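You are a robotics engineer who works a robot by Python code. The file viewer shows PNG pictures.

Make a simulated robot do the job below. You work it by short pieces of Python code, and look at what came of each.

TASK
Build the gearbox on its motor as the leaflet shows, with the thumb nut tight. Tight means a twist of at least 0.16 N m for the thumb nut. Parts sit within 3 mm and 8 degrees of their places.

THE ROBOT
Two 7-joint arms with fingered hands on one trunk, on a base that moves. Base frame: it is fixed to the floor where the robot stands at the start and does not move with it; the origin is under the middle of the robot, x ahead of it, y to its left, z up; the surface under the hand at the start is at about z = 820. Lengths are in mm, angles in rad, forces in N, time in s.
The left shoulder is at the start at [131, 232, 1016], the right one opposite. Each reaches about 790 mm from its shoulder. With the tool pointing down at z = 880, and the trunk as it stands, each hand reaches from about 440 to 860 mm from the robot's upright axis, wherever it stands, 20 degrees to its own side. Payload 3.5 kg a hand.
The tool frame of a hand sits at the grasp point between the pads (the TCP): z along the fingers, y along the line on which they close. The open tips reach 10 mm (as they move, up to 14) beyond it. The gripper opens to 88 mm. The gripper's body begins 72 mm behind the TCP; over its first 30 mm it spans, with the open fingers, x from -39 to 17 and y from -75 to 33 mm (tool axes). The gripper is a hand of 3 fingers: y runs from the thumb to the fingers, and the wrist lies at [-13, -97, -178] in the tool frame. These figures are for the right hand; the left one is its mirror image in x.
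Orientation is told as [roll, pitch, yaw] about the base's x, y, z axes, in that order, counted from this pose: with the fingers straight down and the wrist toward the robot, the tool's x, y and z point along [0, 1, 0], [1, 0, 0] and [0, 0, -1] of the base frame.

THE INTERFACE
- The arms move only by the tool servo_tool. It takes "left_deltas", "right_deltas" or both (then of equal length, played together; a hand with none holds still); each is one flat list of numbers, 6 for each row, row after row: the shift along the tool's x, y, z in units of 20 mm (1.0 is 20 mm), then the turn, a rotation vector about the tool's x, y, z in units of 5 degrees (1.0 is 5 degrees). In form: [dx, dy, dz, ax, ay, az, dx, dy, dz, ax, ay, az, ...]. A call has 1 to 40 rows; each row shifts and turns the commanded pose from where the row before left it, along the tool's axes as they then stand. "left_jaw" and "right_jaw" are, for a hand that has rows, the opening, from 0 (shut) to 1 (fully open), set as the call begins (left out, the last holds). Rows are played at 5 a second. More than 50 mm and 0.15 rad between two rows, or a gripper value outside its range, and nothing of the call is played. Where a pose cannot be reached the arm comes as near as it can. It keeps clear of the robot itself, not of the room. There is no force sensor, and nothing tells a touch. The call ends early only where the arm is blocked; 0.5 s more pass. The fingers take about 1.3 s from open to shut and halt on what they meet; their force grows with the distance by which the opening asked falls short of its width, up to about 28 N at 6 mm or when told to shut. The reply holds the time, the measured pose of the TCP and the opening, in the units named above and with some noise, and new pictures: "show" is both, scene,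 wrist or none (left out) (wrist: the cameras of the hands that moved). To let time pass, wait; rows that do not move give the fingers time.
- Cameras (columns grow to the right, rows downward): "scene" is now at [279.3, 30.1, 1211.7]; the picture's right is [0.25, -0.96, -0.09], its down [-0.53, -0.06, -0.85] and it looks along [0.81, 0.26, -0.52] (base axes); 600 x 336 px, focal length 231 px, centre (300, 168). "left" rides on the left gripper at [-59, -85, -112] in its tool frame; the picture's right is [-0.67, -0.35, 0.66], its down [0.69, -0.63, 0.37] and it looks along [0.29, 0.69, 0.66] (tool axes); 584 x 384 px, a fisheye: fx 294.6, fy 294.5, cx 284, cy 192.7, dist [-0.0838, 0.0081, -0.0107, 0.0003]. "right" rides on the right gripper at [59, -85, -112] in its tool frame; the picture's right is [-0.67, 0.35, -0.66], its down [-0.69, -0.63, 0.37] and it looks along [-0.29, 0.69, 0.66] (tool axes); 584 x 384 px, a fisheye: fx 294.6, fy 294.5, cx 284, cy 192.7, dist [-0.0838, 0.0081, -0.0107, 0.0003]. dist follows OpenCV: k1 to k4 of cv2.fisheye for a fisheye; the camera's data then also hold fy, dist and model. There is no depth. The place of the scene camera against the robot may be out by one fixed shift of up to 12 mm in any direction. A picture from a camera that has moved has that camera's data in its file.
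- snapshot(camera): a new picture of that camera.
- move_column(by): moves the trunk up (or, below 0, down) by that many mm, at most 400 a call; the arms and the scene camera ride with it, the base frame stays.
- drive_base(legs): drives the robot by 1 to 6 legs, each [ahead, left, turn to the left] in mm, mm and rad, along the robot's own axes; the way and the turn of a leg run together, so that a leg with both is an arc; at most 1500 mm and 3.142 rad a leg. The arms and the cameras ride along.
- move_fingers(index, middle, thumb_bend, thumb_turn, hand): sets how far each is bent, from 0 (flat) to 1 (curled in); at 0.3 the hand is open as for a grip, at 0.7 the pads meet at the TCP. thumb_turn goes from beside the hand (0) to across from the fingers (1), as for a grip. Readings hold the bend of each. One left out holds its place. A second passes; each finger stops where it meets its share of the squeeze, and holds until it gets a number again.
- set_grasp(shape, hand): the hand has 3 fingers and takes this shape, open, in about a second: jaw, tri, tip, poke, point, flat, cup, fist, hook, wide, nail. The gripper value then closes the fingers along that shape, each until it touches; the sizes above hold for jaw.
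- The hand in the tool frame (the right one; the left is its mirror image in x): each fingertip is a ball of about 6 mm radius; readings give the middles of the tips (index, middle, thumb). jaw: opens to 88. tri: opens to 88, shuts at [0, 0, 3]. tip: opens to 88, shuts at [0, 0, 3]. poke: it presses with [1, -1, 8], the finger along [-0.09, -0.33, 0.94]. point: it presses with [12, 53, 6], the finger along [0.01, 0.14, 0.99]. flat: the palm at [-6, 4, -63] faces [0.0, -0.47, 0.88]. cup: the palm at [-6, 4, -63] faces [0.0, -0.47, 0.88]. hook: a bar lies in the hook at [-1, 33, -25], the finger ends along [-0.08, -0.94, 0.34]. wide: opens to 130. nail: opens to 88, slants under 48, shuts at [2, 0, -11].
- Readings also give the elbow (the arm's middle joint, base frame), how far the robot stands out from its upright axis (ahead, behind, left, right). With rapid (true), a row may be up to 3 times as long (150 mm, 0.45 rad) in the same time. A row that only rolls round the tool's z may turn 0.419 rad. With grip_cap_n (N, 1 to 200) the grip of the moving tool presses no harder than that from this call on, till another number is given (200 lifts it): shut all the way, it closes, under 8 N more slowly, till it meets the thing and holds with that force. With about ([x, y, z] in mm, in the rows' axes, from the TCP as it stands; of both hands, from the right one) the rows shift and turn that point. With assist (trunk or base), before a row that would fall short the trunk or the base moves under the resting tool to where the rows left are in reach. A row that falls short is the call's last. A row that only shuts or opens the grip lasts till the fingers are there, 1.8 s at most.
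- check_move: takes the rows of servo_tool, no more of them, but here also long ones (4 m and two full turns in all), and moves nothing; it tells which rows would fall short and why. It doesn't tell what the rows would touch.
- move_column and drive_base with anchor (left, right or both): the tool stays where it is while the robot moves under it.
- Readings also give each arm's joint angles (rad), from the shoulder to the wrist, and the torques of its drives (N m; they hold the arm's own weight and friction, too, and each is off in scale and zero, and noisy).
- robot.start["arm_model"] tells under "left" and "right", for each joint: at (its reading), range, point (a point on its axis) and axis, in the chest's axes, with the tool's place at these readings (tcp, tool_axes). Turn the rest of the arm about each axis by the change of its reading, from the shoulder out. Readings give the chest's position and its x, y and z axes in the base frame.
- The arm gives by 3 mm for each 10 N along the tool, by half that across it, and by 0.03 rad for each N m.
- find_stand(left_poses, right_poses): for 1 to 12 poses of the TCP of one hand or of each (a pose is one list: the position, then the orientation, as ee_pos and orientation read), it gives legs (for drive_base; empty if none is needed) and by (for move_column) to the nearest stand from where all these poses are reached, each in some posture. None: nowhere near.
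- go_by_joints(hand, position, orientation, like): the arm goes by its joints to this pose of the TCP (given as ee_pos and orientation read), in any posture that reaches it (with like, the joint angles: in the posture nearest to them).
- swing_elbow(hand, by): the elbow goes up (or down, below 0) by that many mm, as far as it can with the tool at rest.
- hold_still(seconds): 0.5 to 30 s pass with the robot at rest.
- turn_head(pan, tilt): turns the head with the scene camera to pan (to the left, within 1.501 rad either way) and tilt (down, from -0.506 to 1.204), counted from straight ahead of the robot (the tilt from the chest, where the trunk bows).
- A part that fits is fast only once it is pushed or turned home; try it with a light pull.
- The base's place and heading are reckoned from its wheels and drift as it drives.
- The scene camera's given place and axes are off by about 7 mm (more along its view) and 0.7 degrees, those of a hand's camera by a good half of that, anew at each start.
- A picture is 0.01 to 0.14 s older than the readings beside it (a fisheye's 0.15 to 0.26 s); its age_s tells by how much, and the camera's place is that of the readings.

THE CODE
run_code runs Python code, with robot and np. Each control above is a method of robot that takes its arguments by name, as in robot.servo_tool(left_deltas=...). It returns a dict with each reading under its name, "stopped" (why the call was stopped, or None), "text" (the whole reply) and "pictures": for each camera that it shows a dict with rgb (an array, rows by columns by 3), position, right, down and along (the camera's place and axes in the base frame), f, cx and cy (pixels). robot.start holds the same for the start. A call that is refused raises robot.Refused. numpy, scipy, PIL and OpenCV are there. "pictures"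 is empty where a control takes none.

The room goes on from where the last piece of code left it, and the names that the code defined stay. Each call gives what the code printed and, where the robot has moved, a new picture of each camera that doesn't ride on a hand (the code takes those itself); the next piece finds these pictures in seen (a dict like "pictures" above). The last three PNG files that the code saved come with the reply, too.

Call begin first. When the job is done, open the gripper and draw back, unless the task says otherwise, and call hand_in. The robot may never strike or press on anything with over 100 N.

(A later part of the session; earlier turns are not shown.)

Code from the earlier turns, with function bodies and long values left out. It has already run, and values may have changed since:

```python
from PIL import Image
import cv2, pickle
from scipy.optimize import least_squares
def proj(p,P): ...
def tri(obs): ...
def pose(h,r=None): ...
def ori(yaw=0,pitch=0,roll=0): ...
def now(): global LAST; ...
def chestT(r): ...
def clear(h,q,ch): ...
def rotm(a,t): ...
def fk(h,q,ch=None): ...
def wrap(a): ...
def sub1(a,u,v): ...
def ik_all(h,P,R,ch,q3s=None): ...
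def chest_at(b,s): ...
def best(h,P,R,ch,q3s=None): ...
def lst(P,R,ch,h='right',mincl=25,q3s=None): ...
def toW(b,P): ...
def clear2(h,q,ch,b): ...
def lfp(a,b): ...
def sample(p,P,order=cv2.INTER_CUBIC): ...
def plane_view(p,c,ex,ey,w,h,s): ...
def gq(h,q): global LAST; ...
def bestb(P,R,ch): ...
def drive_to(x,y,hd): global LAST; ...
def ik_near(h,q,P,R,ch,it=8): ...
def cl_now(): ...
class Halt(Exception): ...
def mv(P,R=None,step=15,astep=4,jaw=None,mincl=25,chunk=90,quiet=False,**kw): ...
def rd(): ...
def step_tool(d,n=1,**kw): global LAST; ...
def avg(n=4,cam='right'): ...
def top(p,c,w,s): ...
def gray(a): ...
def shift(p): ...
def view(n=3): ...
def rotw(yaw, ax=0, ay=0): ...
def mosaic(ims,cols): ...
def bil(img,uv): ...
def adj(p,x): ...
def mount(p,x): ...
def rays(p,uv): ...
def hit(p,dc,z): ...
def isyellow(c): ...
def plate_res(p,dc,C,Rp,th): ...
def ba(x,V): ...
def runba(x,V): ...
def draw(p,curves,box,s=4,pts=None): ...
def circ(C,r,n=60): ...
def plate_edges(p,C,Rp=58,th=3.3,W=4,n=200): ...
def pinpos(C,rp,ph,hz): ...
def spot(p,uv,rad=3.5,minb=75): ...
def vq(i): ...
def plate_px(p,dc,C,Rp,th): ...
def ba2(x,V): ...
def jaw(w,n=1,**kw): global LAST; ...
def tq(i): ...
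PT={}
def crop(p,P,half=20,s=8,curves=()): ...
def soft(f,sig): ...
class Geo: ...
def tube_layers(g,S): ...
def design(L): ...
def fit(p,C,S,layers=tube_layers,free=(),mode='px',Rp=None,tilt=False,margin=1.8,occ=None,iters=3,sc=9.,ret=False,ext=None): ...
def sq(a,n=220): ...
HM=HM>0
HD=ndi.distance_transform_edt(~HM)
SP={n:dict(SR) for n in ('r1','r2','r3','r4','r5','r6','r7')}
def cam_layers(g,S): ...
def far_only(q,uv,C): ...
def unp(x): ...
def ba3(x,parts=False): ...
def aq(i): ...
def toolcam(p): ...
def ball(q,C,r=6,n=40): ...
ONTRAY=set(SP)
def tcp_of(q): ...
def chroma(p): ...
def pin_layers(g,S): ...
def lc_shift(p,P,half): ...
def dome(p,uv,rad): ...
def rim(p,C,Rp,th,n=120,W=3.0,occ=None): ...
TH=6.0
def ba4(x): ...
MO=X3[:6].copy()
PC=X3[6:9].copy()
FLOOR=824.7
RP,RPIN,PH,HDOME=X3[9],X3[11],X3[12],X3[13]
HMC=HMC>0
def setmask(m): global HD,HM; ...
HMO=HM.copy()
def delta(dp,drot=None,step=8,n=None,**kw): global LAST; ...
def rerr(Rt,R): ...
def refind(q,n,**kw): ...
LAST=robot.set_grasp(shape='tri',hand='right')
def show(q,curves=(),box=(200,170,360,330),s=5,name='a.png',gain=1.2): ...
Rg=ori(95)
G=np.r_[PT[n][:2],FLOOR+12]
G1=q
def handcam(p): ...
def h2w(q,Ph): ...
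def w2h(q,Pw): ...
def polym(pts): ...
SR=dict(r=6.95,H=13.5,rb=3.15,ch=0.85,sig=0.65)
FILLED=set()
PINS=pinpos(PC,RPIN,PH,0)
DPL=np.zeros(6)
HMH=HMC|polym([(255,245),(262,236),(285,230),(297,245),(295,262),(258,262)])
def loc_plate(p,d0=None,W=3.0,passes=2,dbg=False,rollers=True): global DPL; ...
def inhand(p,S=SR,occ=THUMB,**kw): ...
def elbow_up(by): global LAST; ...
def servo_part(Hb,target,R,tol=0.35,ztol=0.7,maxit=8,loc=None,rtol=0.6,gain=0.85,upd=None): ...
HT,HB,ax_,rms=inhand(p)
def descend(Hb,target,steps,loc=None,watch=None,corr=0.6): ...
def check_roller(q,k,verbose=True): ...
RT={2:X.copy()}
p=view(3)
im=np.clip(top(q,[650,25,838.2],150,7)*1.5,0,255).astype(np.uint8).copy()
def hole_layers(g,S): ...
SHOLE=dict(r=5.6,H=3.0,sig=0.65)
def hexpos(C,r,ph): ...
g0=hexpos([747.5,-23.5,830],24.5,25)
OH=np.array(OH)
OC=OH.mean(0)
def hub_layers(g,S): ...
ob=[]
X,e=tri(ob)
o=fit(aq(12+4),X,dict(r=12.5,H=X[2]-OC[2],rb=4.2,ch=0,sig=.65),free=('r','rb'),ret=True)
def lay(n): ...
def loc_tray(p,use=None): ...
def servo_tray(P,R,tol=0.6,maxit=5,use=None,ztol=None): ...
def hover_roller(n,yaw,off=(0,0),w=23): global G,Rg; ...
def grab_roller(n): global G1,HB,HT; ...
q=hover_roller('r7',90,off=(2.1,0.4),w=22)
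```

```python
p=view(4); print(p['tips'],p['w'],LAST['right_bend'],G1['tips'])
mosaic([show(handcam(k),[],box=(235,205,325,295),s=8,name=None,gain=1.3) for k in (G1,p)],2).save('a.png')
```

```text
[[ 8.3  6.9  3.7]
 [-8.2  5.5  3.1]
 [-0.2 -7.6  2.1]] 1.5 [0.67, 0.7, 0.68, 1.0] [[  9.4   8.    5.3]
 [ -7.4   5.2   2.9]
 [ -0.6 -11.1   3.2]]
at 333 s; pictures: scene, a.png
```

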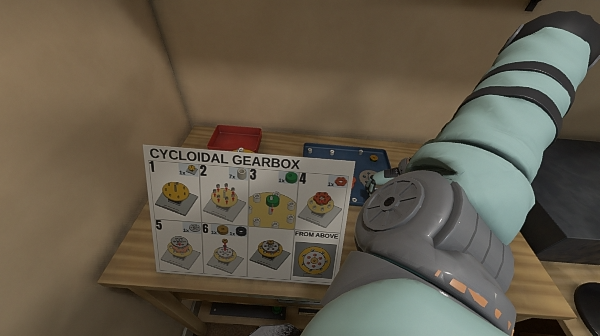

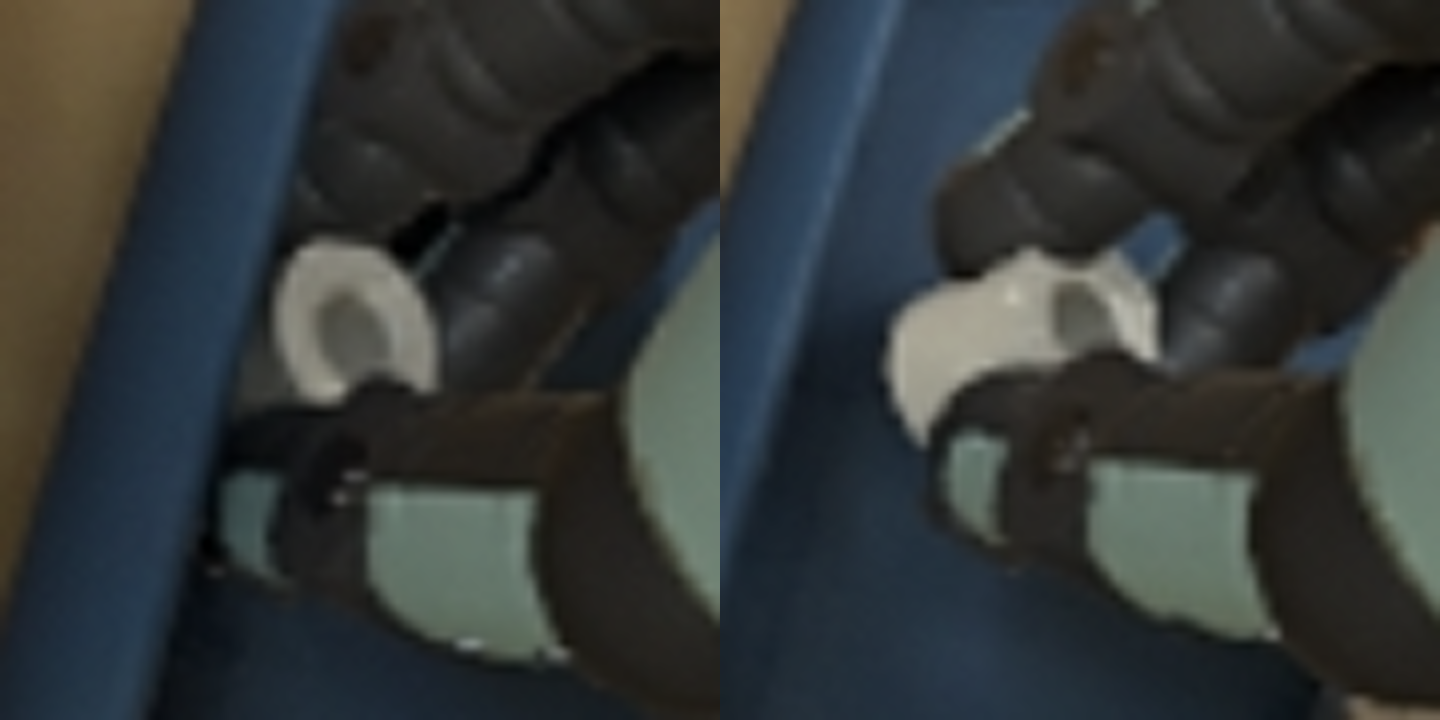

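```python
now(); print(rd(), LAST['right_gripper_width'])
THUMB2=polym([(256,262),(262,252),(269,248),(277,248),(281,246),(287,246),(292,249),(315,249),(315,300),(256,300)])
setmask(HMH); mv([668,-4,860],ori(92),step=8)
p=view(4); q=loc_tray(p); print(q['ob'])
HT=np.array([2.0,0.8,0.6])
t,b,ax_,rms=inhand(p,occ=THUMB2); print(t,b,ax_,rms,p['tips'],p['w'])
mosaic([show(handcam(p),[circ(t,7,30),circ(b,7,30)],box=(235,205,325,295),s=8,name=None,gain=1.2),show(q,[circ([668,-4,FLOOR],16)],box=(160,140,340,320),s=4,name=None)],2).save('a.png')
```

```text
[648.5   -29.6   859.5     0.172   0.     89.611] 3.5
at [669.1  -5.5 862.6] err [ 1.1 -1.5  2.6] [ 0.17 -0.05  0.02] q [ 0.75  2.02 -2.06  1.72  0.47  0.77  0.35] cl (155, 'fing') s 282.0
{'cam': np.float64(0.02), 'r5': np.float64(0.09), 'h0': np.float64(1.1), 'h3': np.float64(0.08), 'ring': np.float64(0.12), 'h5': np.float64(0.08), 'r4': np.float64(0.09), 'h4': np.float64(0.1), 'r3': np.float64(0.18)}
[1.904 1.454 0.6  ] [  0.621   1.54  -12.839] [ 0.095 -0.006  0.995] 15.12861236453237 [[ 8.6  5.8  4.4]
 [-8.2  5.5  3.1]
 [ 0.5 -8.9  2. ]] 3.4
at 336 s; pictures: scene, a.png
```

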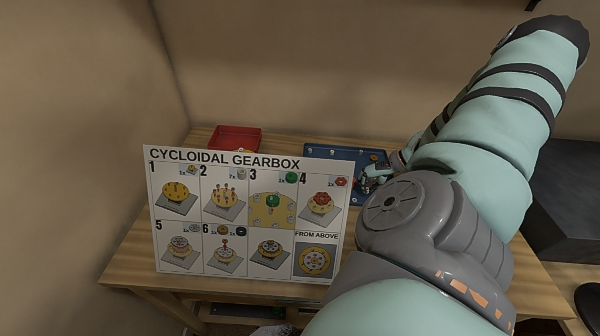

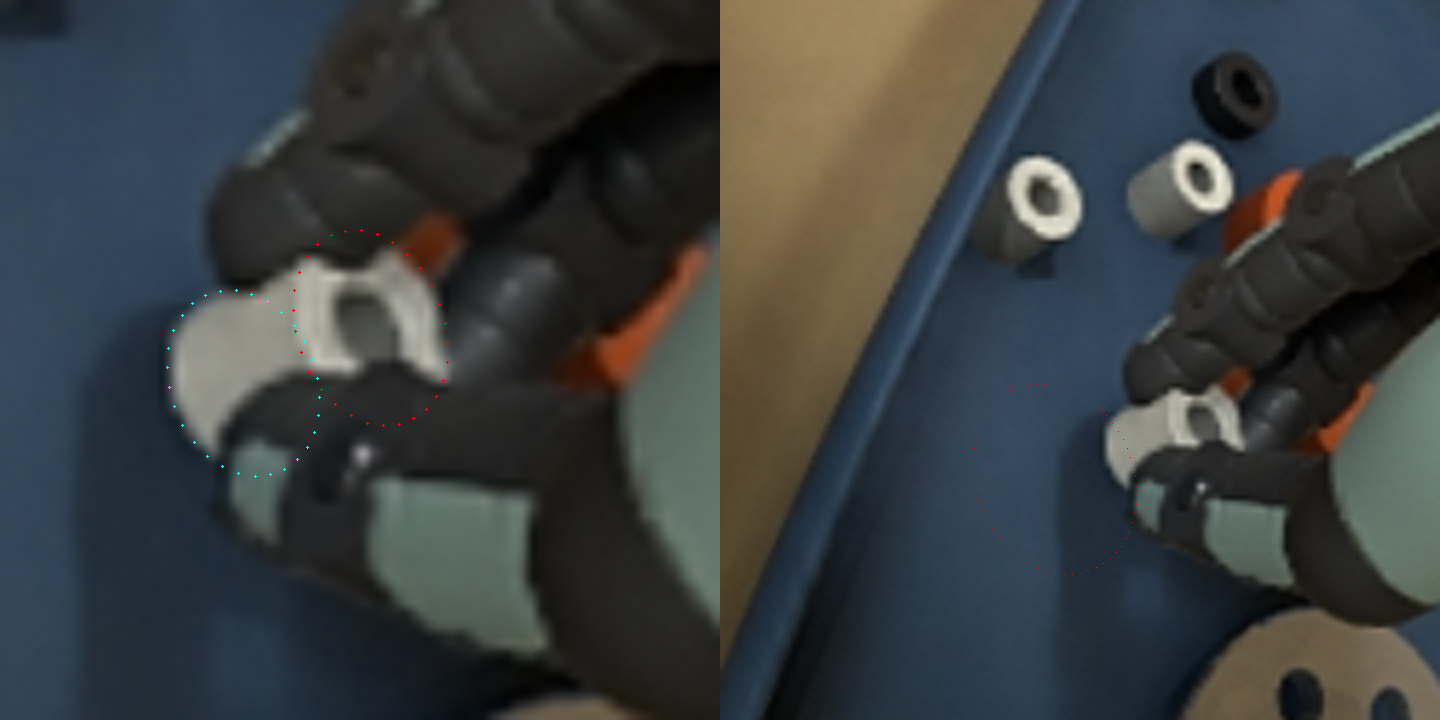

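```python
Rg=ori(92)
q=servo_tray([668,-4,FLOOR+17],Rg,tol=1.5,ztol=1.0); q=servo_tray([668,-4,FLOOR+13.0],Rg,tol=1.5,ztol=0.6,maxit=3)
jaw(24,n=3); setmask(HMO|HMC); p=view(3); q=loc_tray(p)
PT['r7']=np.r_[h2w(q,[1,1,0])[:2],838.16]; o=fit(q,PT['r7'],SR,mode='xy',occ=HM,iters=4,tilt=True); print(o['C'],o['R'][:,2],o['rms'],w2h(q,o['C']))
PT['r7']=o['C'].copy(); ONTRAY.add('r7')
show(q,[circ(PT['r7'],7,30),circ(PT['r7']-[0,0,13.5],7,30)],box=(225,195,335,305),s=6);
```

```text
servo 2 [0.05 0.09 0.23] [-0.18  0.06 -0.01] 7 2.88
  servo 2 [-0.56  0.01  0.47] [-0.19 -0.03 -0.04] 7 1.94
[666.86   -3.822 838.16 ] [0.003 0.011 1.   ] 3.4902888196659463 [0.242 1.761 0.932]
at 343 s; pictures: scene, a.png
```

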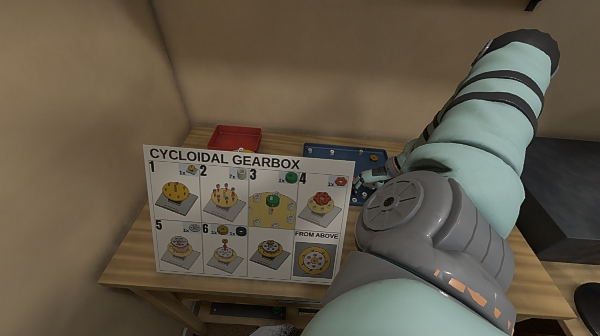

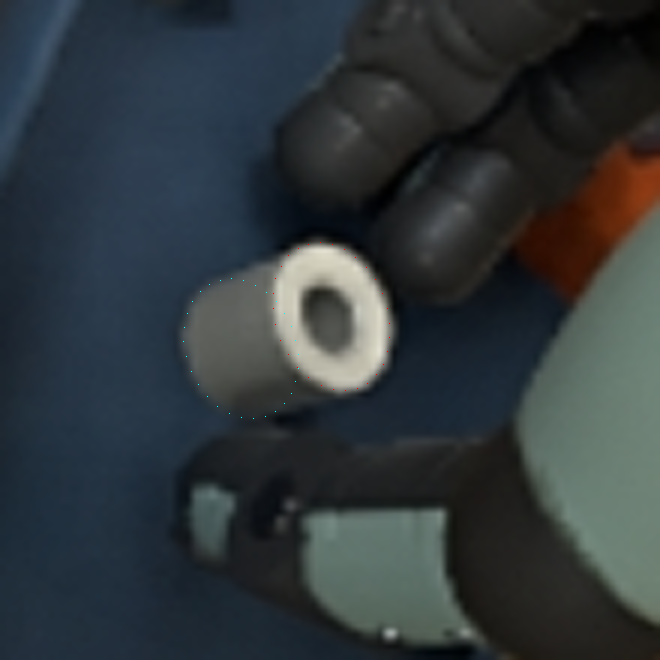

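```python
def grab_roller(n,cap=4,dz=-0.2):
    global HT,HB,G1
    q=servo_tray(G+[0,0,dz],Rg,tol=0.6,ztol=0.6,maxit=5); a=show(q,[circ(PT[n],7)],box=(220,190,340,310),s=4,name=None)
    jaw(0,grip_cap_n=cap); ONTRAY.discard(n); setmask(HMO|HMH); p=view(3); q=loc_tray(p); G1=q
    HT=np.array([1,0.5,w2h(q,PT[n])[2]]); t,b,ax_,rms=inhand(p); print('  on floor',np.round(t,2),np.round(ax_,3),'rms %.0f'%rms,'w',p['w'],q['nob'])
    delta([0,0,25],step=6); p=view(3); HT=t; HT,HB,ax_,rms=inhand(p); print('  lifted  ',np.round(HT,2),np.round(HB,2),np.round(ax_,3),'rms %.0f'%rms,'w',p['w'],p['tips'].tolist())
    b=show(handcam(p),[circ(HT,7,30),circ(HB,7,30)],box=(220,190,340,310),s=4,name=None); mosaic([a,b],2).save('a.png')
    if rms>13 or np.hypot(*ax_[:2])>0.09: raise Halt('roller badly held')
G=np.r_[PT['r7'][:2],FLOOR+12]-Rg@np.array([0.3,0.5,0]); grab_roller('r7')
```

```text
servo 2 [ 0.12 -0.19 -0.26] [-0.12  0.13  0.05] 6 2.28
  on floor [0.76 0.03 1.36] [ 0.035 -0.013  0.999] rms 7 w 9.6 6
  lifted   [0.38 0.04 1.36] [  0.15   0.43 -12.13] [ 0.017 -0.029  0.999] rms 7 w 9.6 [[7.3, 8.5, 2.3], [-7.5, 8.0, 2.6], [-0.4, -11.1, 1.3]]
at 349 s; pictures: scene, a.png
```

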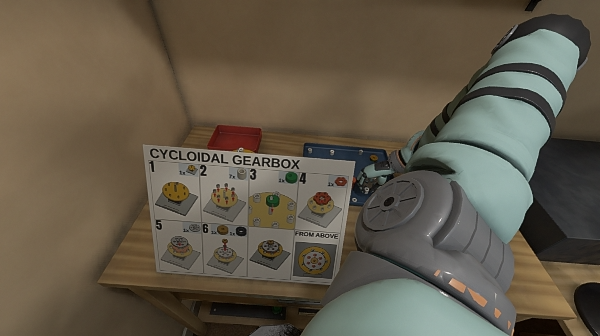

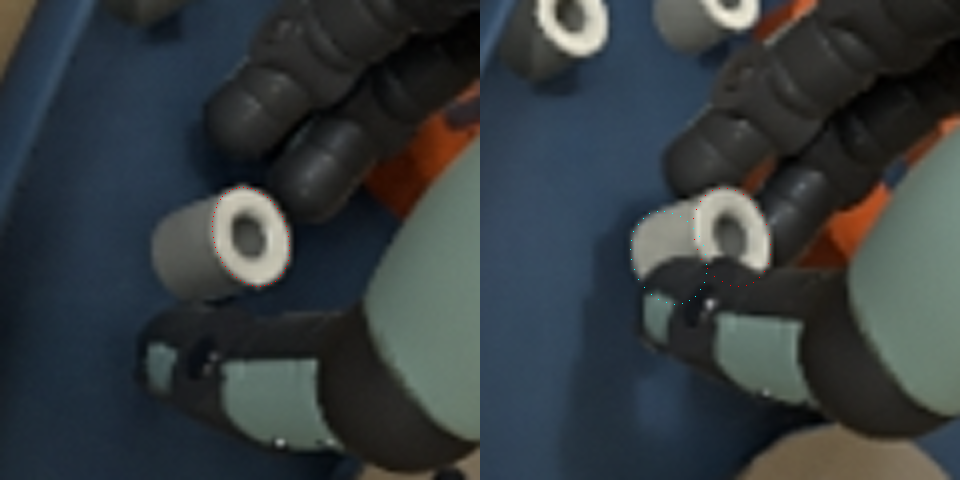

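```python
def loc_plate(p,d0=None,W=3.0,passes=2,rollers=True,skip=()):
    global DPL
    q0=mount(p,MO); d=np.zeros(6) if d0 is None else np.array(d0)
    for ps in range(passes):
        q=adj(q0,d); e=rim(q,PC,RP,TH,occ=HM,W=W if ps==0 else 2.0,n=100); dc=rays(q,e); P3=[];uvs=[];sg=[]
        for k in range(7):
            if k in skip: continue
            if k in FILLED:
                if not rollers or k not in RT: continue
                Pk=RT[k]; u,v=proj(q,Pk)
                if not(14<u<570 and 14<v<370) or HD[int(v),int(u)]<13: continue
                o=fit(q,Pk,SR,occ=HM,iters=2)
                if o and o['rms']<13 and np.linalg.norm(o['uv']-[u,v])<4: P3.append(Pk); uvs.append(o['uv']); sg.append(0.4)
            else:
                Pk=PINS[k]+[0,0,HDOME]; uv=proj(q,Pk)
                if not(10<uv[0]<574 and 10<uv[1]<374) or HD[int(uv[1]),int(uv[0])]<8: continue
                s=dome(p,uv,4.2*295/np.linalg.norm(Pk-q['position']))
                if s is not None and np.linalg.norm(s-uv)<4: P3.append(Pk); uvs.append(s); sg.append(0.18)
        P3=np.array(P3).reshape(-1,3); uvs=np.array(uvs).reshape(-1,2); sg=np.array(sg)
        def f(d):
            k=adj(q0,d); return np.r_[plate_px(k,dc,PC,RP,0)/0.3,((proj(k,P3)-uvs)/sg[:,None]).ravel(),d/np.array([4,4,1.0,.12,.12,1.0])]
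        s=least_squares(f,d,loss='cauchy',f_scale=1.5); d=s.x
    q=adj(q0,d); q['d']=d; q['nrim']=len(e); q['nob']=len(P3); q['err']=float(np.median(np.abs(s.fun[:len(e)]))*0.3) if len(e) else 9; q['perr']=np.abs(proj(q,P3)-uvs).max() if len(P3) else 9; q['rimpts']=e; DPL=d
    return q
def servo_part(Hb,target,R,tol=0.35,ztol=0.7,maxit=8,loc=None,rtol=0.6,gain=0.85,verbose=False):
    for i in range(maxit+1):
        p=view(2); q=(loc or loc_plate)(p); T,Rt=tcp_of(q)
        e=np.array(target)-h2w(q,Hb); r=rerr(Rt,R); done=(np.linalg.norm(e[:2])<tol and abs(e[2])<ztol and np.linalg.norm(r)<rtol*1.5) or i==maxit
        if verbose or done: print('  it',i,'e',np.round(e,2),'r',np.round(r,2),q['nrim'],q['nob'],round(q['err'],2),round(q['perr'],2),np.round(q['d'],1))
        if q['nrim']<12 or q['err']>0.35 or np.abs(q['d'][:3]).max()>5: show(q,[circ(PC,RP,150)],(60,60,400,384),2.5); raise Halt('plate not located')
        if done: q['e']=e; return q
        g=np.array([gain,gain,gain if abs(e[2])>ztol*0.6 else 0])
        delta(e*g,r*0.8 if np.linalg.norm(r)>rtol else None)
def fix_elbow():
    for i in range(3):
        if LAST['right_joint angles'][2]>-1.5 and cl_now()[0]<90: elbow_up(30)
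def to_motor(P,R,zt=975):
    p0,R_=pose('right',LAST); mv([p0[0],p0[1],max(p0[2],890)],R_,quiet=True)
    mv([715,190,915],ori(108),quiet=True); mv([690,280,zt],R,quiet=True); fix_elbow(); mv([P[0],P[1],zt],R,quiet=True); fix_elbow(); mv(P,R)
def to_tray(P,R):
    p0,R_=pose('right',LAST); mv([p0[0],p0[1],max(p0[2],975)],R_,quiet=True); mv([690,280,975],ori(108),quiet=True); mv([715,190,915],ori(104),quiet=True); mv([P[0],P[1],895],R,quiet=True); mv(P,R)
def place_roller(k,yaw):
    global HT,HB
    Rk=ori(yaw); setmask(HMH); to_motor(PINS[k]+[0,0,45],Rk)
    p=view(3); t,b,ax_,rms=inhand(p); print('  in hand',np.round(t,2),np.round(b,2),np.round(ax_,3),round(rms,1))
    if rms>13 or np.linalg.norm(t-HT)>1.5 or np.hypot(*ax_[:2])>0.09: show(handcam(p),[circ(t,7,30),circ(b,7,30)],box=(220,190,340,310)); raise Halt('roller moved in hand')
    HT,HB=t,0.5*(b+HB); tg=PINS[k]+[0.15,0.25,0.7]
    q=servo_part(HB,tg+[0,0,20],Rk,tol=0.8,ztol=1.5); q=servo_part(HB,tg+[0,0,14.7],Rk,tol=0.4)
    a=show(q,[circ(PINS[k],3,20),h2w(q,circ(HB,7,30))],box=(220,200,330,310),s=4,name=None)
    q=descend(HB,tg,[2.5,2,2,3,3,1.2],watch=inhand)
    b=show(q,[circ(PINS[k],3,20),h2w(q,circ(HB,7,30))],box=(220,200,330,310),s=4,name=None); mosaic([a,b],2).save('b.png')
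    if q['e'][2]<-3.5: raise Halt('not down')
    jaw(21,n=3); delta([0,0,20],step=5); delta([0,0,25]); FILLED.add(k); setmask(HMC)
    p=view(3); q=loc_plate(p); o=fit(q,PINS[k]+[0,0,14.3],SR,mode='xy',occ=HM); RT[k]=o['C']; print('  placed',k,np.round(o['C']-PINS[k],2),'rms %.1f'%o['rms'])
    c=show(q,[circ(PINS[k]+[0,0,14.3],7,30)],box=(200,200,310,310),s=4,name=None); mosaic([a,b,c],3).save('b.png')
place_roller(3,125)
```

```text
elbow [598.8, 105.2, 1253.1] [ 1.46  1.3  -1.73  1.2  -0.84  1.02  1.6 ] (96, 'upper') [639.4, 426.9, 973.7]
at [641.3 428.8 938.6] err [ 1.   1.  -0.1] [0.11 0.15 0.13] q [ 1.38  1.25 -1.71  1.14 -0.81  0.99  1.55] cl (80, 'upper') s 282.0
  in hand [0.04 0.09 1.36] [  0.06   0.72 -12.13] [-0.002 -0.047  0.999] 10.2
  it 2 e [ 0.24  0.25 -1.32] r [-0.17 -0.01 -0.07] 50 6 0.06 0.33 [-0.8 -0.   0.3  0.2  0.  -0. ]
  it 2 e [-0.3  -0.08  0.15] r [-0.09 -0.1  -0.07] 50 6 0.09 0.63 [ 0.6 -0.1 -0.9  0.2 -0.  -0.1]
  left [ -0.42  -0.66 -12.3 ] inhand [ 0.49 -0.32  0.  ] [-0.21  0.86  0.11] rms 8 tq [ 6.6 -1.   0.1  0. ] 52 6
  left [ -0.23   0.8  -10.33] inhand [-0.27  0.11  0.  ] [-0.19  0.61  0.03] rms 8 tq [ 6.9 -1.6  0.2  0. ] 51 6
  left [-0.09  0.31 -8.59] inhand [-0.39  0.11  0.  ] [-0.34  1.13  0.07] rms 7 tq [ 7.  -1.2  0.2 -0.1] 51 6
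  left [ 0.15  0.3  -5.94] inhand [-0.37  0.2   0.  ] [-0.41  1.11  0.06] rms 7 tq [ 6.7 -1.5  0.3 -0.2] 51 6
  left [ 0.23  0.55 -1.84] inhand [0.39 0.27 0.  ] [-0.22 -0.23 -0.  ] rms 7 tq [ 7.1 -1.2  0.2 -0.2] 50 6
  left [-0.43  0.49 -1.25] inhand [0.63 0.61 0.  ] [ 0.71  0.04 -0.01] rms 8 tq [ 7.  -1.9  0.2 -0.4] 49 5
  placed 3 [ 0.26  0.52 14.3 ] rms 7.7
at 381 s; pictures: scene, b.png
```

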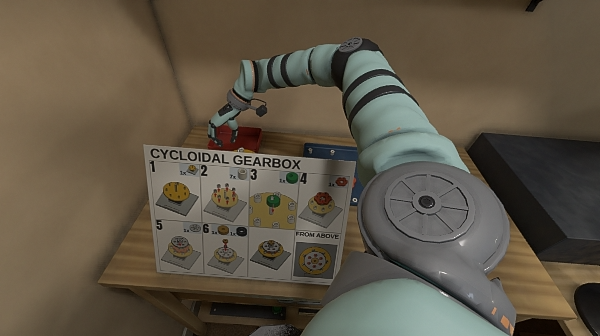

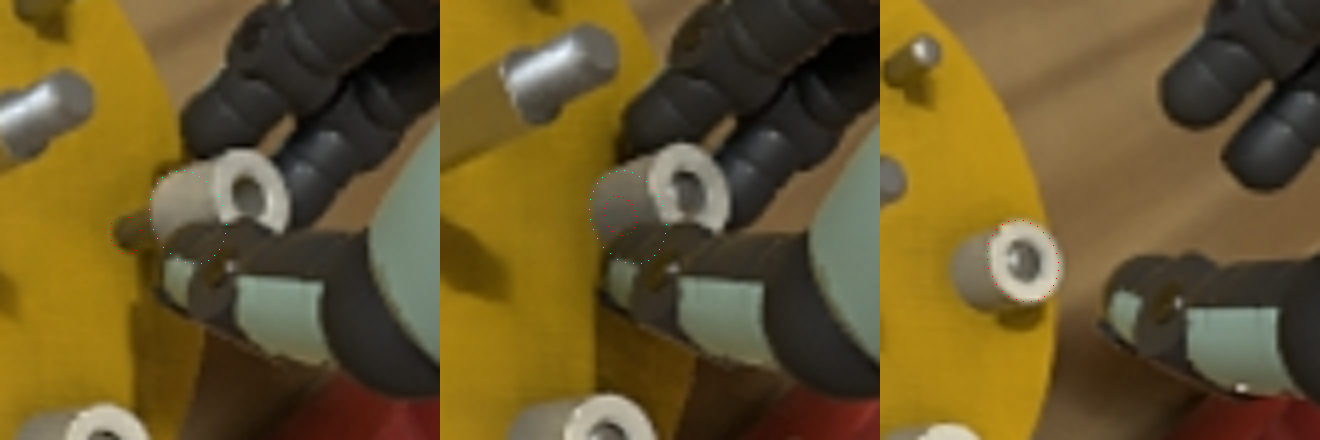

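```python
ch=chestT(LAST)
for k,ys in [(4,(90,148)),(5,(110,125,135)),(6,(110,125,140)),(0,(130,140)),(1,(100,108))]:
    out=[]
    for y in ys:
        sols=[(min(clear('right',q,ch).values()),round(float(q[5]),2),round(float(q[3]),2)) for q,mg in ik_all('right',PINS[k]+[0,0,12],ori(y),ch,np.array([-2.0,-1.7])) if q[5]>0]
        out.append((y,np.round((PC-PINS[k])@ori(y))[:2].tolist(),sols))
    print(k,out)
to_tray([668,50,880],ori(113))
q=hover_roller('r4',113,w=23); show(q,[circ(PT['r4'],7,30)],box=(200,170,360,330),s=4,name='c.png');
```

```text
4 [(90, [-23.0, -38.0], []), (148, [20.0, -40.0], [(77, 1.2, 1.01), (59, 1.25, 1.01)])]
5 [(110, [-39.0, -20.0], [(52, 0.38, 1.63), (51, 0.48, 1.63)]), (125, [-33.0, -30.0], [(67, 0.62, 1.5), (67, 0.7, 1.5)]), (135, [-27.0, -35.0], [(61, 0.8, 1.4), (60, 0.87, 1.41)])]
6 [(110, [-41.0, 18.0], [(55, 0.39, 1.69), (55, 0.47, 1.7)]), (125, [-44.0, 7.0], [(80, 0.63, 1.57), (80, 0.7, 1.57)]), (140, [-44.0, -5.0], [(75, 0.89, 1.43), (75, 0.95, 1.44)])]
0 [(130, [-25.0, 37.0], [(100, 0.84, 1.4), (87, 0.89, 1.41)]), (140, [-31.0, 32.0], [(95, 1.02, 1.31), (80, 1.07, 1.31)])]
1 [(100, [32.0, 30.0], [(101, 0.44, 1.47), (92, 0.51, 1.48)]), (108, [28.0, 35.0], [(100, 0.58, 1.4), (87, 0.64, 1.4)])]
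at [668.4  49.7 880. ] err [ 0.4 -0.3  0. ] [-0.25  0.14  0.33] q [ 0.93  1.99 -1.98  1.66 -0.11  0.85  0.63] cl (112, 'fing') s 282.0
r4 found [-0.1  -0.12  0.  ] rms 6.3 {'r5': np.float64(0.05), 'r1': np.float64(0.13), 'r2': np.float64(0.18)}
  servo 2 [-0.01 -0.24 -0.63] [-0.12 -0.35  0.14] 2 0.05
at 396 s; pictures: scene, c.png
```

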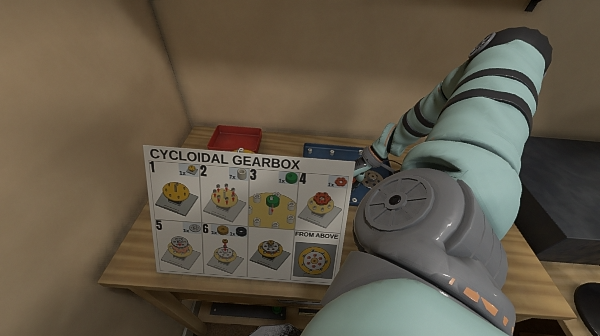

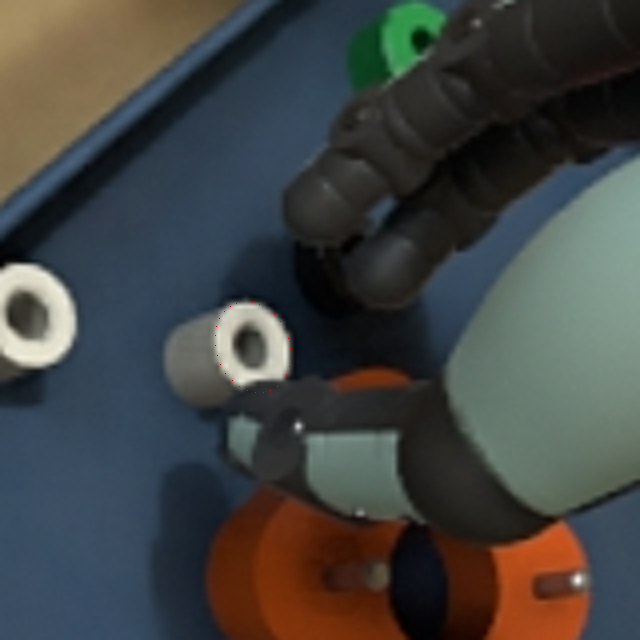

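```python
HMO_full=HMO.copy(); HMO=HMC.copy(); setmask(HMC)
G=G-Rg@np.array([0.3,0.5,0]); grab_roller('r4')
_src=place_roller
def place_roller(k,yaw):
    global HT,HB
    Rk=ori(yaw); setmask(HMH); to_motor(PINS[k]+[0,0,45],Rk)
    p=view(3); t,b,ax_,rms=inhand(p); print('  in hand',np.round(t,2),np.round(b,2),np.round(ax_,3),round(rms,1))
    if rms>13 or np.linalg.norm(t-HT)>1.5 or np.hypot(*ax_[:2])>0.09: show(handcam(p),[circ(t,7,30),circ(b,7,30)],box=(220,190,340,310)); raise Halt('roller moved in hand')
    HT,HB=t,0.5*(b+HB); tg=PINS[k]+[0.3,0.45,0.7]
    q=servo_part(HB,tg+[0,0,20],Rk,tol=0.8,ztol=1.5); q=servo_part(HB,tg+[0,0,14.7],Rk,tol=0.4)
    a=show(q,[circ(PINS[k],3,20),h2w(q,circ(HB,7,30))],box=(220,200,330,310),s=4,name=None)
    q=descend(HB,tg,[2.5,2,2,3,3,1.2],watch=inhand)
    b=show(q,[circ(PINS[k],3,20),h2w(q,circ(HB,7,30))],box=(220,200,330,310),s=4,name=None); mosaic([a,b],2).save('b.png'); print('  clearance',cl_now())
    if q['e'][2]<-3.5: raise Halt('not down')
    jaw(21,n=3); delta([0,0,20],step=5); delta([0,0,25]); FILLED.add(k); setmask(HMC)
    p=view(3); q=loc_plate(p); o=fit(q,PINS[k]+[0,0,14.3],SR,mode='xy',occ=HM); RT[k]=o['C']; print('  placed',k,np.round(o['C']-PINS[k],2),'rms %.1f'%o['rms'])
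    c=show(q,[circ(PINS[k]+[0,0,14.3],7,30)],box=(200,200,310,310),s=4,name=None); mosaic([a,b,c],3).save('b.png')
place_roller(4,148)
```

```text
servo 2 [ 0.24 -0.34  0.37] [-0.2  -0.19  0.23] 2 0.03
  on floor [0.25 1.58 2.22] [0.021 0.002 1.   ] rms 7 w 6.9 2
  lifted   [0.47 1.22 2.22] [ -0.14   1.63 -11.26] [ 0.045 -0.03   0.999] rms 7 w 7.0 [[7.1, 10.1, 2.8], [-7.0, 7.3, 3.1], [0.1, -10.9, 2.3]]
at [604.3 424.  938.2] err [ 2.4 -0.2 -0.5] [-0.01  0.21  0.05] q [ 1.35  1.17 -1.62  1.09 -0.95  1.29  1.18] cl (73, 'upper') s 282.0
  in hand [0.47 1.23 2.22] [  0.01   1.77 -11.26] [ 0.034 -0.041  0.999] 10.5
  it 2 e [ 0.34  0.61 -0.37] r [-0.02 -0.18 -0.1 ] 39 6 0.08 0.43 [ 0.4 -0.1 -0.5  0.1  0.1  0.2]
  it 2 e [-0.16  0.15 -0.37] r [-0.01 -0.26 -0.1 ] 37 6 0.12 0.38 [-0.4  1.4 -1.2  0.   0.1  0. ]
  left [ -0.39   0.18 -12.58] inhand [ 0.46 -0.65  0.  ] [0.21 0.97 0.17] rms 10 tq [ 6.6 -0.7  0.3  0.1] 36 5
  left [ 0.01  0.91 -9.74] inhand [-0.13 -0.22  0.  ] [-0.39  1.07  0.12] rms 9 tq [ 6.3 -0.8  0.5  0.2] 35 5
  left [-0.13  0.28 -7.89] inhand [-0.91  0.55  0.  ] [-0.85  1.66  0.08] rms 9 tq [ 5.4 -0.5  0.5 -0. ] 37 5
  left [-0.31  0.34 -4.78] inhand [-1.07  1.28  0.  ] [-0.68  1.65  0.01] rms 8 tq [ 5.9 -0.4  0.6 -0.2] 35 5
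shifted
  clearance (60, 'upper')
Traceback (most recent call last):
  File "code81", line 19, in <module>
    place_roller(4,148)
    ~~~~~~~~~~~~^^^^^^^
  File "code81", line 15, in place_roller
    if q['e'][2]<-3.5: raise Halt('not down')
                       ^^^^^^^^^^^^^^^^^^^^^^
Halt: not down
at 426 s; pictures: scene, a.png, b.png
```

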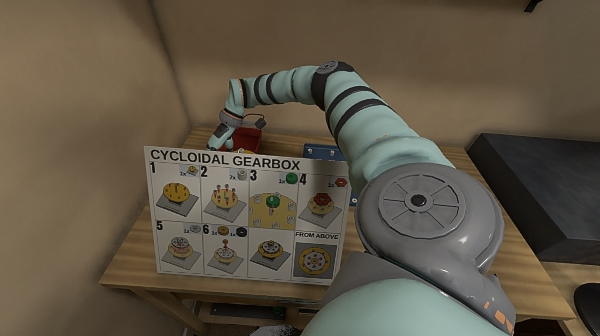

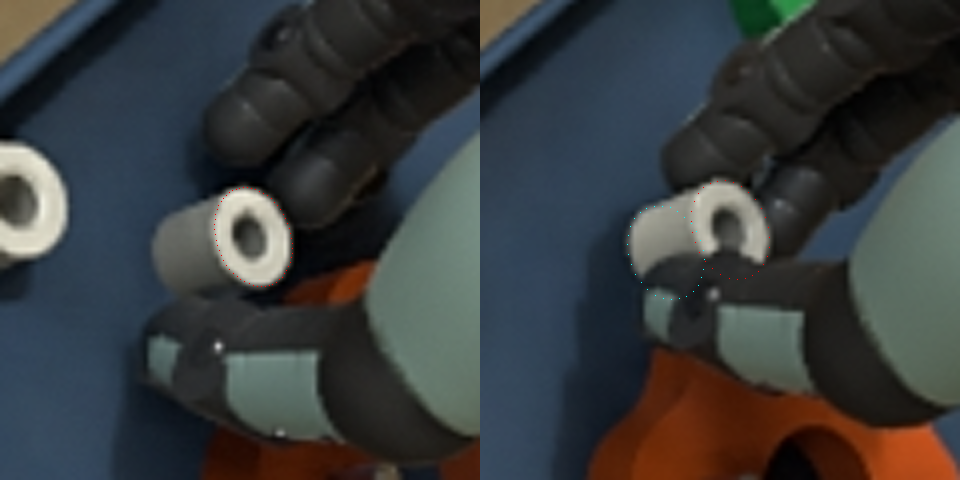

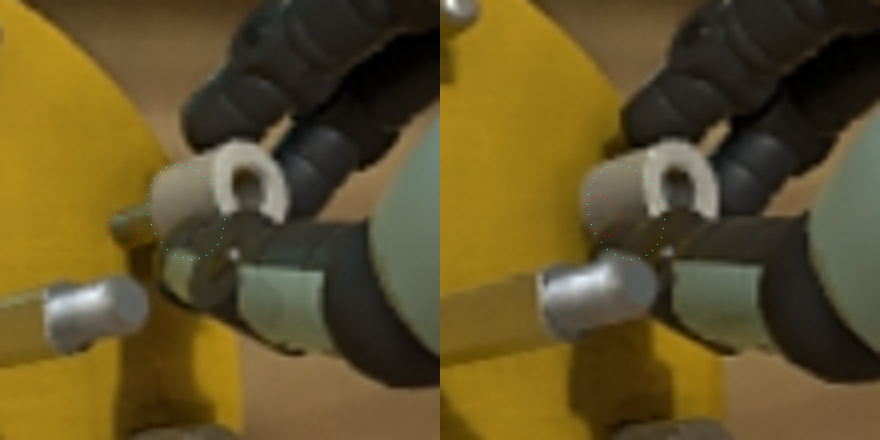

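```python
def finish_roller(k):
    global HT,HB
    p=view(2); q=loc_plate(p); t,b,ax_,rms=inhand(p); tg=PINS[k]+[0.3,0.45,0.7]
    sh=h2w(q,t)-h2w(q,HT); e=tg-h2w(q,HB); delta([sh[0]*0.6,sh[1]*0.6,min(e[2]+1.8,0)],step=1.5)
    jaw(20,n=3); delta([0,0,20],step=5); delta([0,0,30]); FILLED.add(k); setmask(HMC)
    p=view(3); q=loc_plate(p); o=fit(q,PINS[k]+[0,0,14.3],SR,mode='xy',occ=HM); RT[k]=o['C']; print('  placed',k,np.round(o['C']-PINS[k],2),'rms %.1f'%o['rms'])
    show(q,[circ(PINS[j]+[0,0,14.3],7,30) for j in FILLED],box=(110,150,330,370),s=3.5,name='b.png')
finish_roller(4)
```

```text
placed 4 [-0.33  0.5  14.3 ] rms 10.7
at 432 s; pictures: scene, b.png
```

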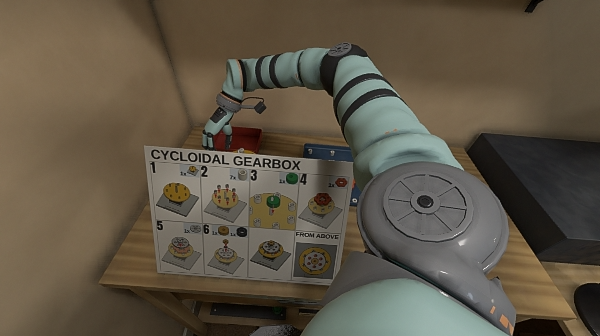

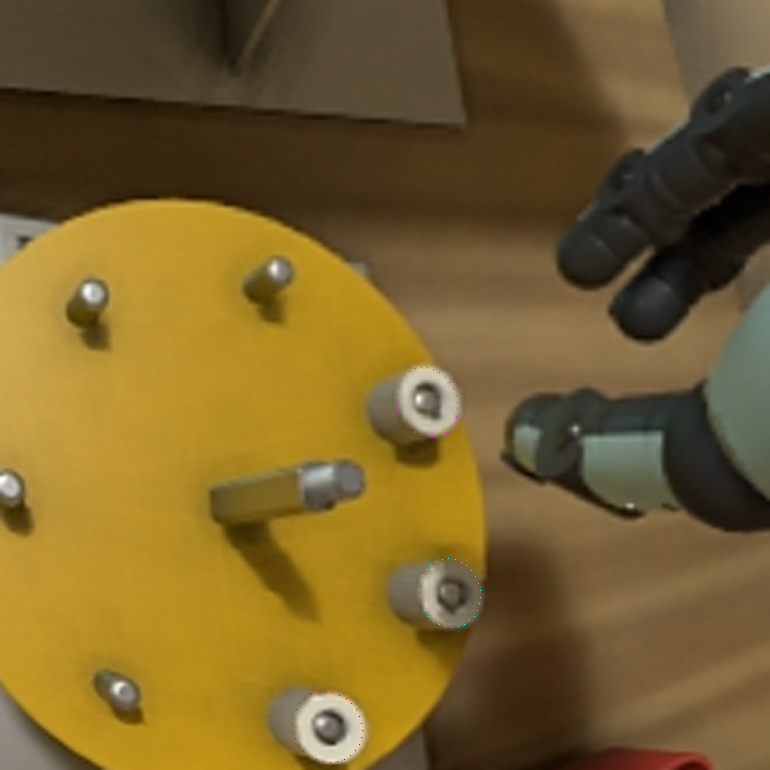

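```python
to_tray([655,30,880],ori(92))
q=hover_roller('r5',90,off=(1.7,0.3),w=22)
q=servo_tray(G+[0,0,0.2],Rg,tol=0.6,ztol=0.6,maxit=4); a=show(q,[circ(PT['r5'],7)],box=(220,190,340,310),s=4,name=None)
jaw(0,grip_cap_n=3.5); ONTRAY.discard('r5'); setmask(HMH); p=view(2); q=loc_tray(p); zt=w2h(q,PT['r5'])[2]; Tg=tcp_of(q)[0]
delta([0,0,8],step=3); delta([24,-5,0],step=5)
p=view(3); HT=np.array([1,1,zt]); t,b,ax_,rms=inhand(p,occ=THUMB2); print(t,b,ax_,rms,p['tips'].tolist())
mosaic([a,show(handcam(p),[circ(t,7,30),circ(b,7,30)],box=(220,190,340,310),s=4,name=None)],2).save('a.png')
```

```text
at [655.2  30.  881.3] err [0.2 0.  1.3] [-0.06  0.11  0.19] q [ 1.03  2.11 -2.16  1.84  0.25  0.59  0.65] cl (126, 'fing') s 282.0
r5 found [0.03 0.06 0.  ] rms 9.5 {'cam': np.float64(0.06), 'r5': np.float64(0.07), 'h2': np.float64(0.3), 'h1': np.float64(0.22), 'r2': np.float64(0.1)}
  servo 3 [0.47 0.11 0.36] [0.04 0.08 0.09] 3 0.1
  servo 2 [-0.14 -0.57  0.57] [0.12 0.08 0.14] 3 0.08
[0.823 0.85  1.704] [  1.171   0.456 -11.786] [-0.026  0.029  0.999] 6.798832883469026 [[6.7, 10.0, 3.6], [-7.7, 9.6, 2.8], [-1.3, -10.2, 2.7]]
at 456 s; pictures: scene, a.png
```

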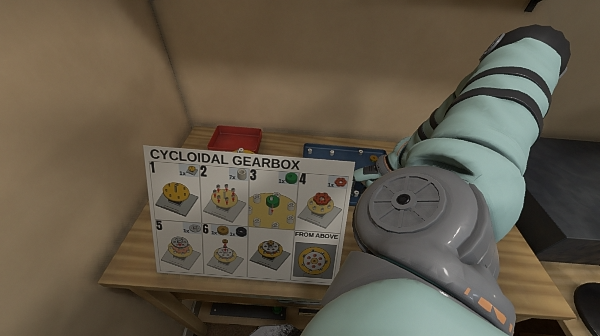

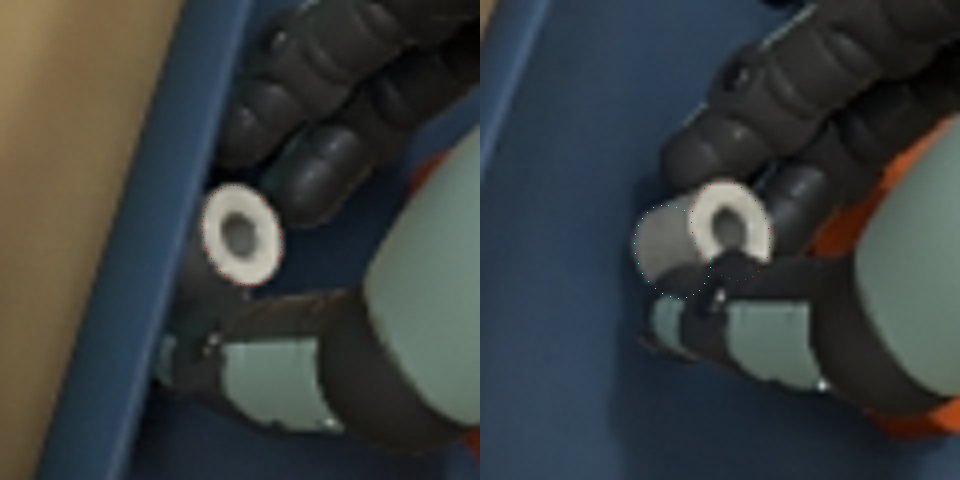

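```python
HT,HB=t,b
def place_roller(k,yaw):
    global HT,HB
    Rk=ori(yaw); setmask(HMH); to_motor(PINS[k]+[0,0,45],Rk)
    p=view(3); t,b,ax_,rms=inhand(p); print('  in hand',np.round(t,2),np.round(b,2),np.round(ax_,3),round(rms,1))
    if rms>13 or np.linalg.norm(t-HT)>1.5 or np.hypot(*ax_[:2])>0.09: show(handcam(p),[circ(t,7,30),circ(b,7,30)],box=(220,190,340,310)); raise Halt('roller moved in hand')
    HT,HB=t,0.5*(b+HB); tg=PINS[k]+[0.15,0.45,0.7]
    q=servo_part(HB,tg+[0,0,20],Rk,tol=0.8,ztol=1.5); q=servo_part(HB,tg+[0,0,14.7],Rk,tol=0.4)
    a=show(q,[circ(PINS[k],3,20),h2w(q,circ(HB,7,30))],box=(220,200,330,310),s=4,name=None)
    q=descend(HB,tg,[2.5,2,2,3,3],watch=inhand)
    b=show(q,[circ(PINS[k],3,20),h2w(q,circ(HB,7,30))],box=(220,200,330,310),s=4,name=None); mosaic([a,b],2).save('c.png'); print('  clearance',cl_now())
    if q['e'][2]<-5.5: raise Halt('not down')
    finish_roller(k)
delta([0,0,25]); place_roller(5,125)
```

```text
at [580.9 390.6 939.3] err [ 0.  -1.3  0.6] [ 0.14  0.1  -0.1 ] q [ 1.27  1.43 -1.55  1.57 -1.03  0.79  1.9 ] cl (61, 'cam') s 283.0
  in hand [0.94 0.51 1.7 ] [  1.26   0.26 -11.79] [-0.024  0.019  1.   ] 10.1
  it 2 e [-0.16 -0.22 -0.54] r [-0.13 -0.2   0.01] 25 3 0.05 0.37 [-0.9  0.1 -0.1  0.   0.   0. ]
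  it 4 e [ 0.39 -0.01 -0.  ] r [-0.17 -0.14  0.12] 28 3 0.04 0.3 [-0.4 -0.4 -0.8  0.  -0.  -0.1]
  left [ -0.     0.25 -11.84] inhand [0.93 0.45 0.  ] [0.04 0.45 0.01] rms 8 tq [ 7.  -0.4  0.2 -0. ] 25 3
  left [  0.45   0.31 -10.26] inhand [0.95 0.47 0.  ] [-0.27  0.1   0.04] rms 9 tq [ 6.4 -0.2  0.2  0. ] 25 3
  left [ 0.34  0.28 -8.15] inhand [0.85 0.45 0.  ] [-0.5   0.16  0.04] rms 9 tq [6.5 0.2 0.3 0. ] 23 3
  left [-0.34 -0.05 -5.13] inhand [0.67 0.63 0.  ] [-0.48  0.71  0.02] rms 7 tq [ 7.1 -0.2  0.2 -0.2] 24 3
  left [-0.06  0.11 -2.68] inhand [0.35 0.49 0.  ] [-0.28  0.3   0.  ] rms 8 tq [ 6.5  0.1  0.3 -0. ] 21 3
  clearance (71, 'fing')
  placed 5 [ 0.36  0.67 14.3 ] rms 8.0
at 488 s; pictures: scene, c.png, b.png
```

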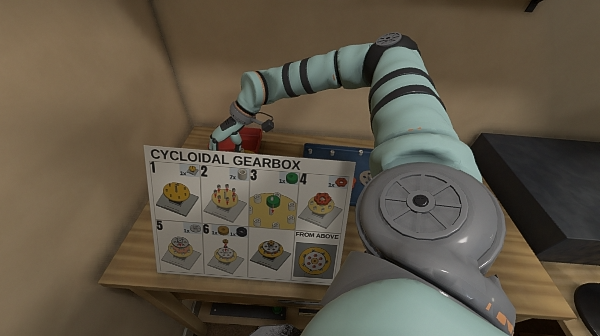

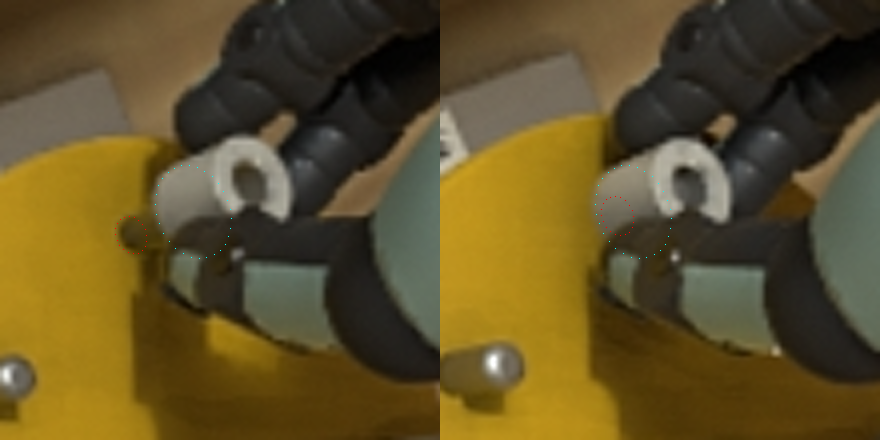

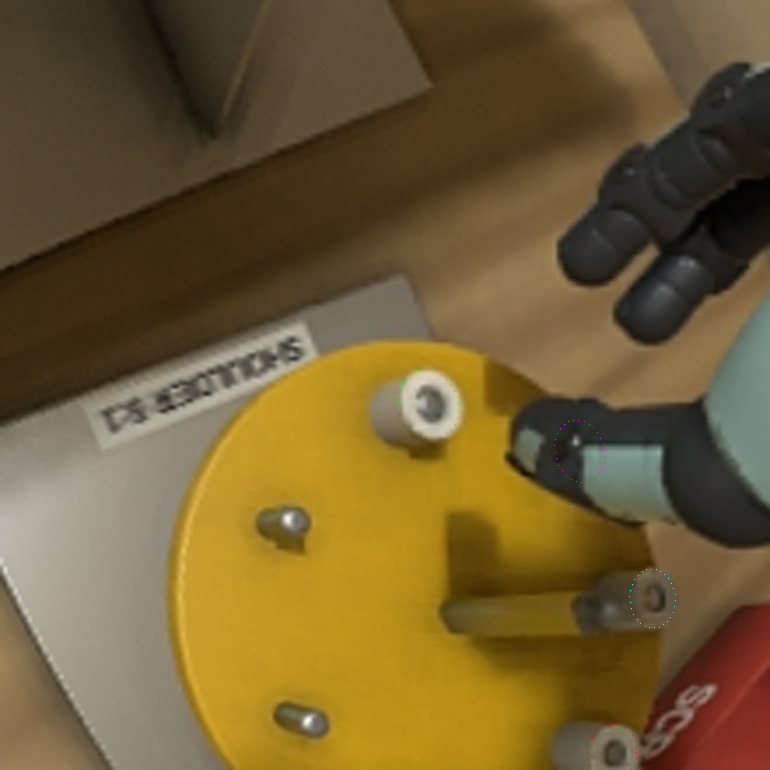

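```python
ch=chestT(LAST)
for n in ('r1','r2','r3','nut'):
    print(n,[(y,[(min(clear('right',q,ch).values()),round(float(q[5]),2),round(float(q[3]),2)) for q,mg in ik_all('right',np.r_[PT[n][:2],837],ori(y),ch,np.array([-1.8])) if q[5]>0 and abs(q[4])<1.6]) for y in (50,65,80,95)])
to_tray([790,120,900],ori(85)); mv([850,130,885],ori(75)); setmask(HMC)
p=view(3); q=loc_tray(p); print(q['ob']); B1=q
mv([868,60,885],ori(62)); p=view(3); B2=loc_tray(p); print(B2['ob'])
ims=[]
for q,n in ((B1,'r1'),(B1,'r2'),(B2,'r3')):
    im=np.clip(top(q,PT[n],80,6)*1.5,0,255).astype(np.uint8).copy()
    for r_ in (7,15,20,25): cv2.circle(im,(240,240),r_*6,(255,0,0),1)
    ims.append(im)
mosaic(ims,3).save('a.png')
```

```text
r1 [(50, [(95, 0.1, 1.28)]), (65, [(88, 0.35, 1.14)]), (80, [(73, 0.67, 0.96)]), (95, [(47, 1.03, 0.71)])]
r2 [(50, [(113, 0.22, 1.25)]), (65, [(103, 0.53, 1.1)]), (80, [(86, 0.85, 0.89)]), (95, [(55, 1.23, 0.59)])]
r3 [(50, [(111, 0.61, 0.95)]), (65, [(92, 0.96, 0.7)]), (80, []), (95, [])]
nut [(50, [(127, 0.69, 1.05)]), (65, [(113, 0.99, 0.83)]), (80, [(88, 1.36, 0.46)]), (95, [])]
at [790.  119.5 900.4] err [ 0.  -0.5  0.4] [-0.01 -0.06 -0.26] q [ 0.76  1.83 -1.61  1.32 -0.11  0.73  1.25] cl (146, 'upper') s 283.0
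at [847.7 129.3 887.4] err [-2.3 -0.7  2.4] [-0.22  0.06  0.17] q [ 0.85  1.65 -1.73  0.99 -0.09  0.79  1.36] cl (112, 'upper') s 283.0
{'r1': np.float64(0.03), 'r2': np.float64(0.03)}
at [870.8  59.9 884.4] err [ 2.8 -0.1 -0.6] [ 0.    0.13 -0.06] q [ 0.69  1.7  -1.71  0.96  0.13  0.75  1.36] cl (123, 'upper') s 283.0
{'h0': np.float64(0.13), 'r1': np.float64(0.1), 'h1': np.float64(0.12), 'r3': np.float64(0.03), 'r2': np.float64(0.12)}
at 503 s; pictures: scene, a.png
```

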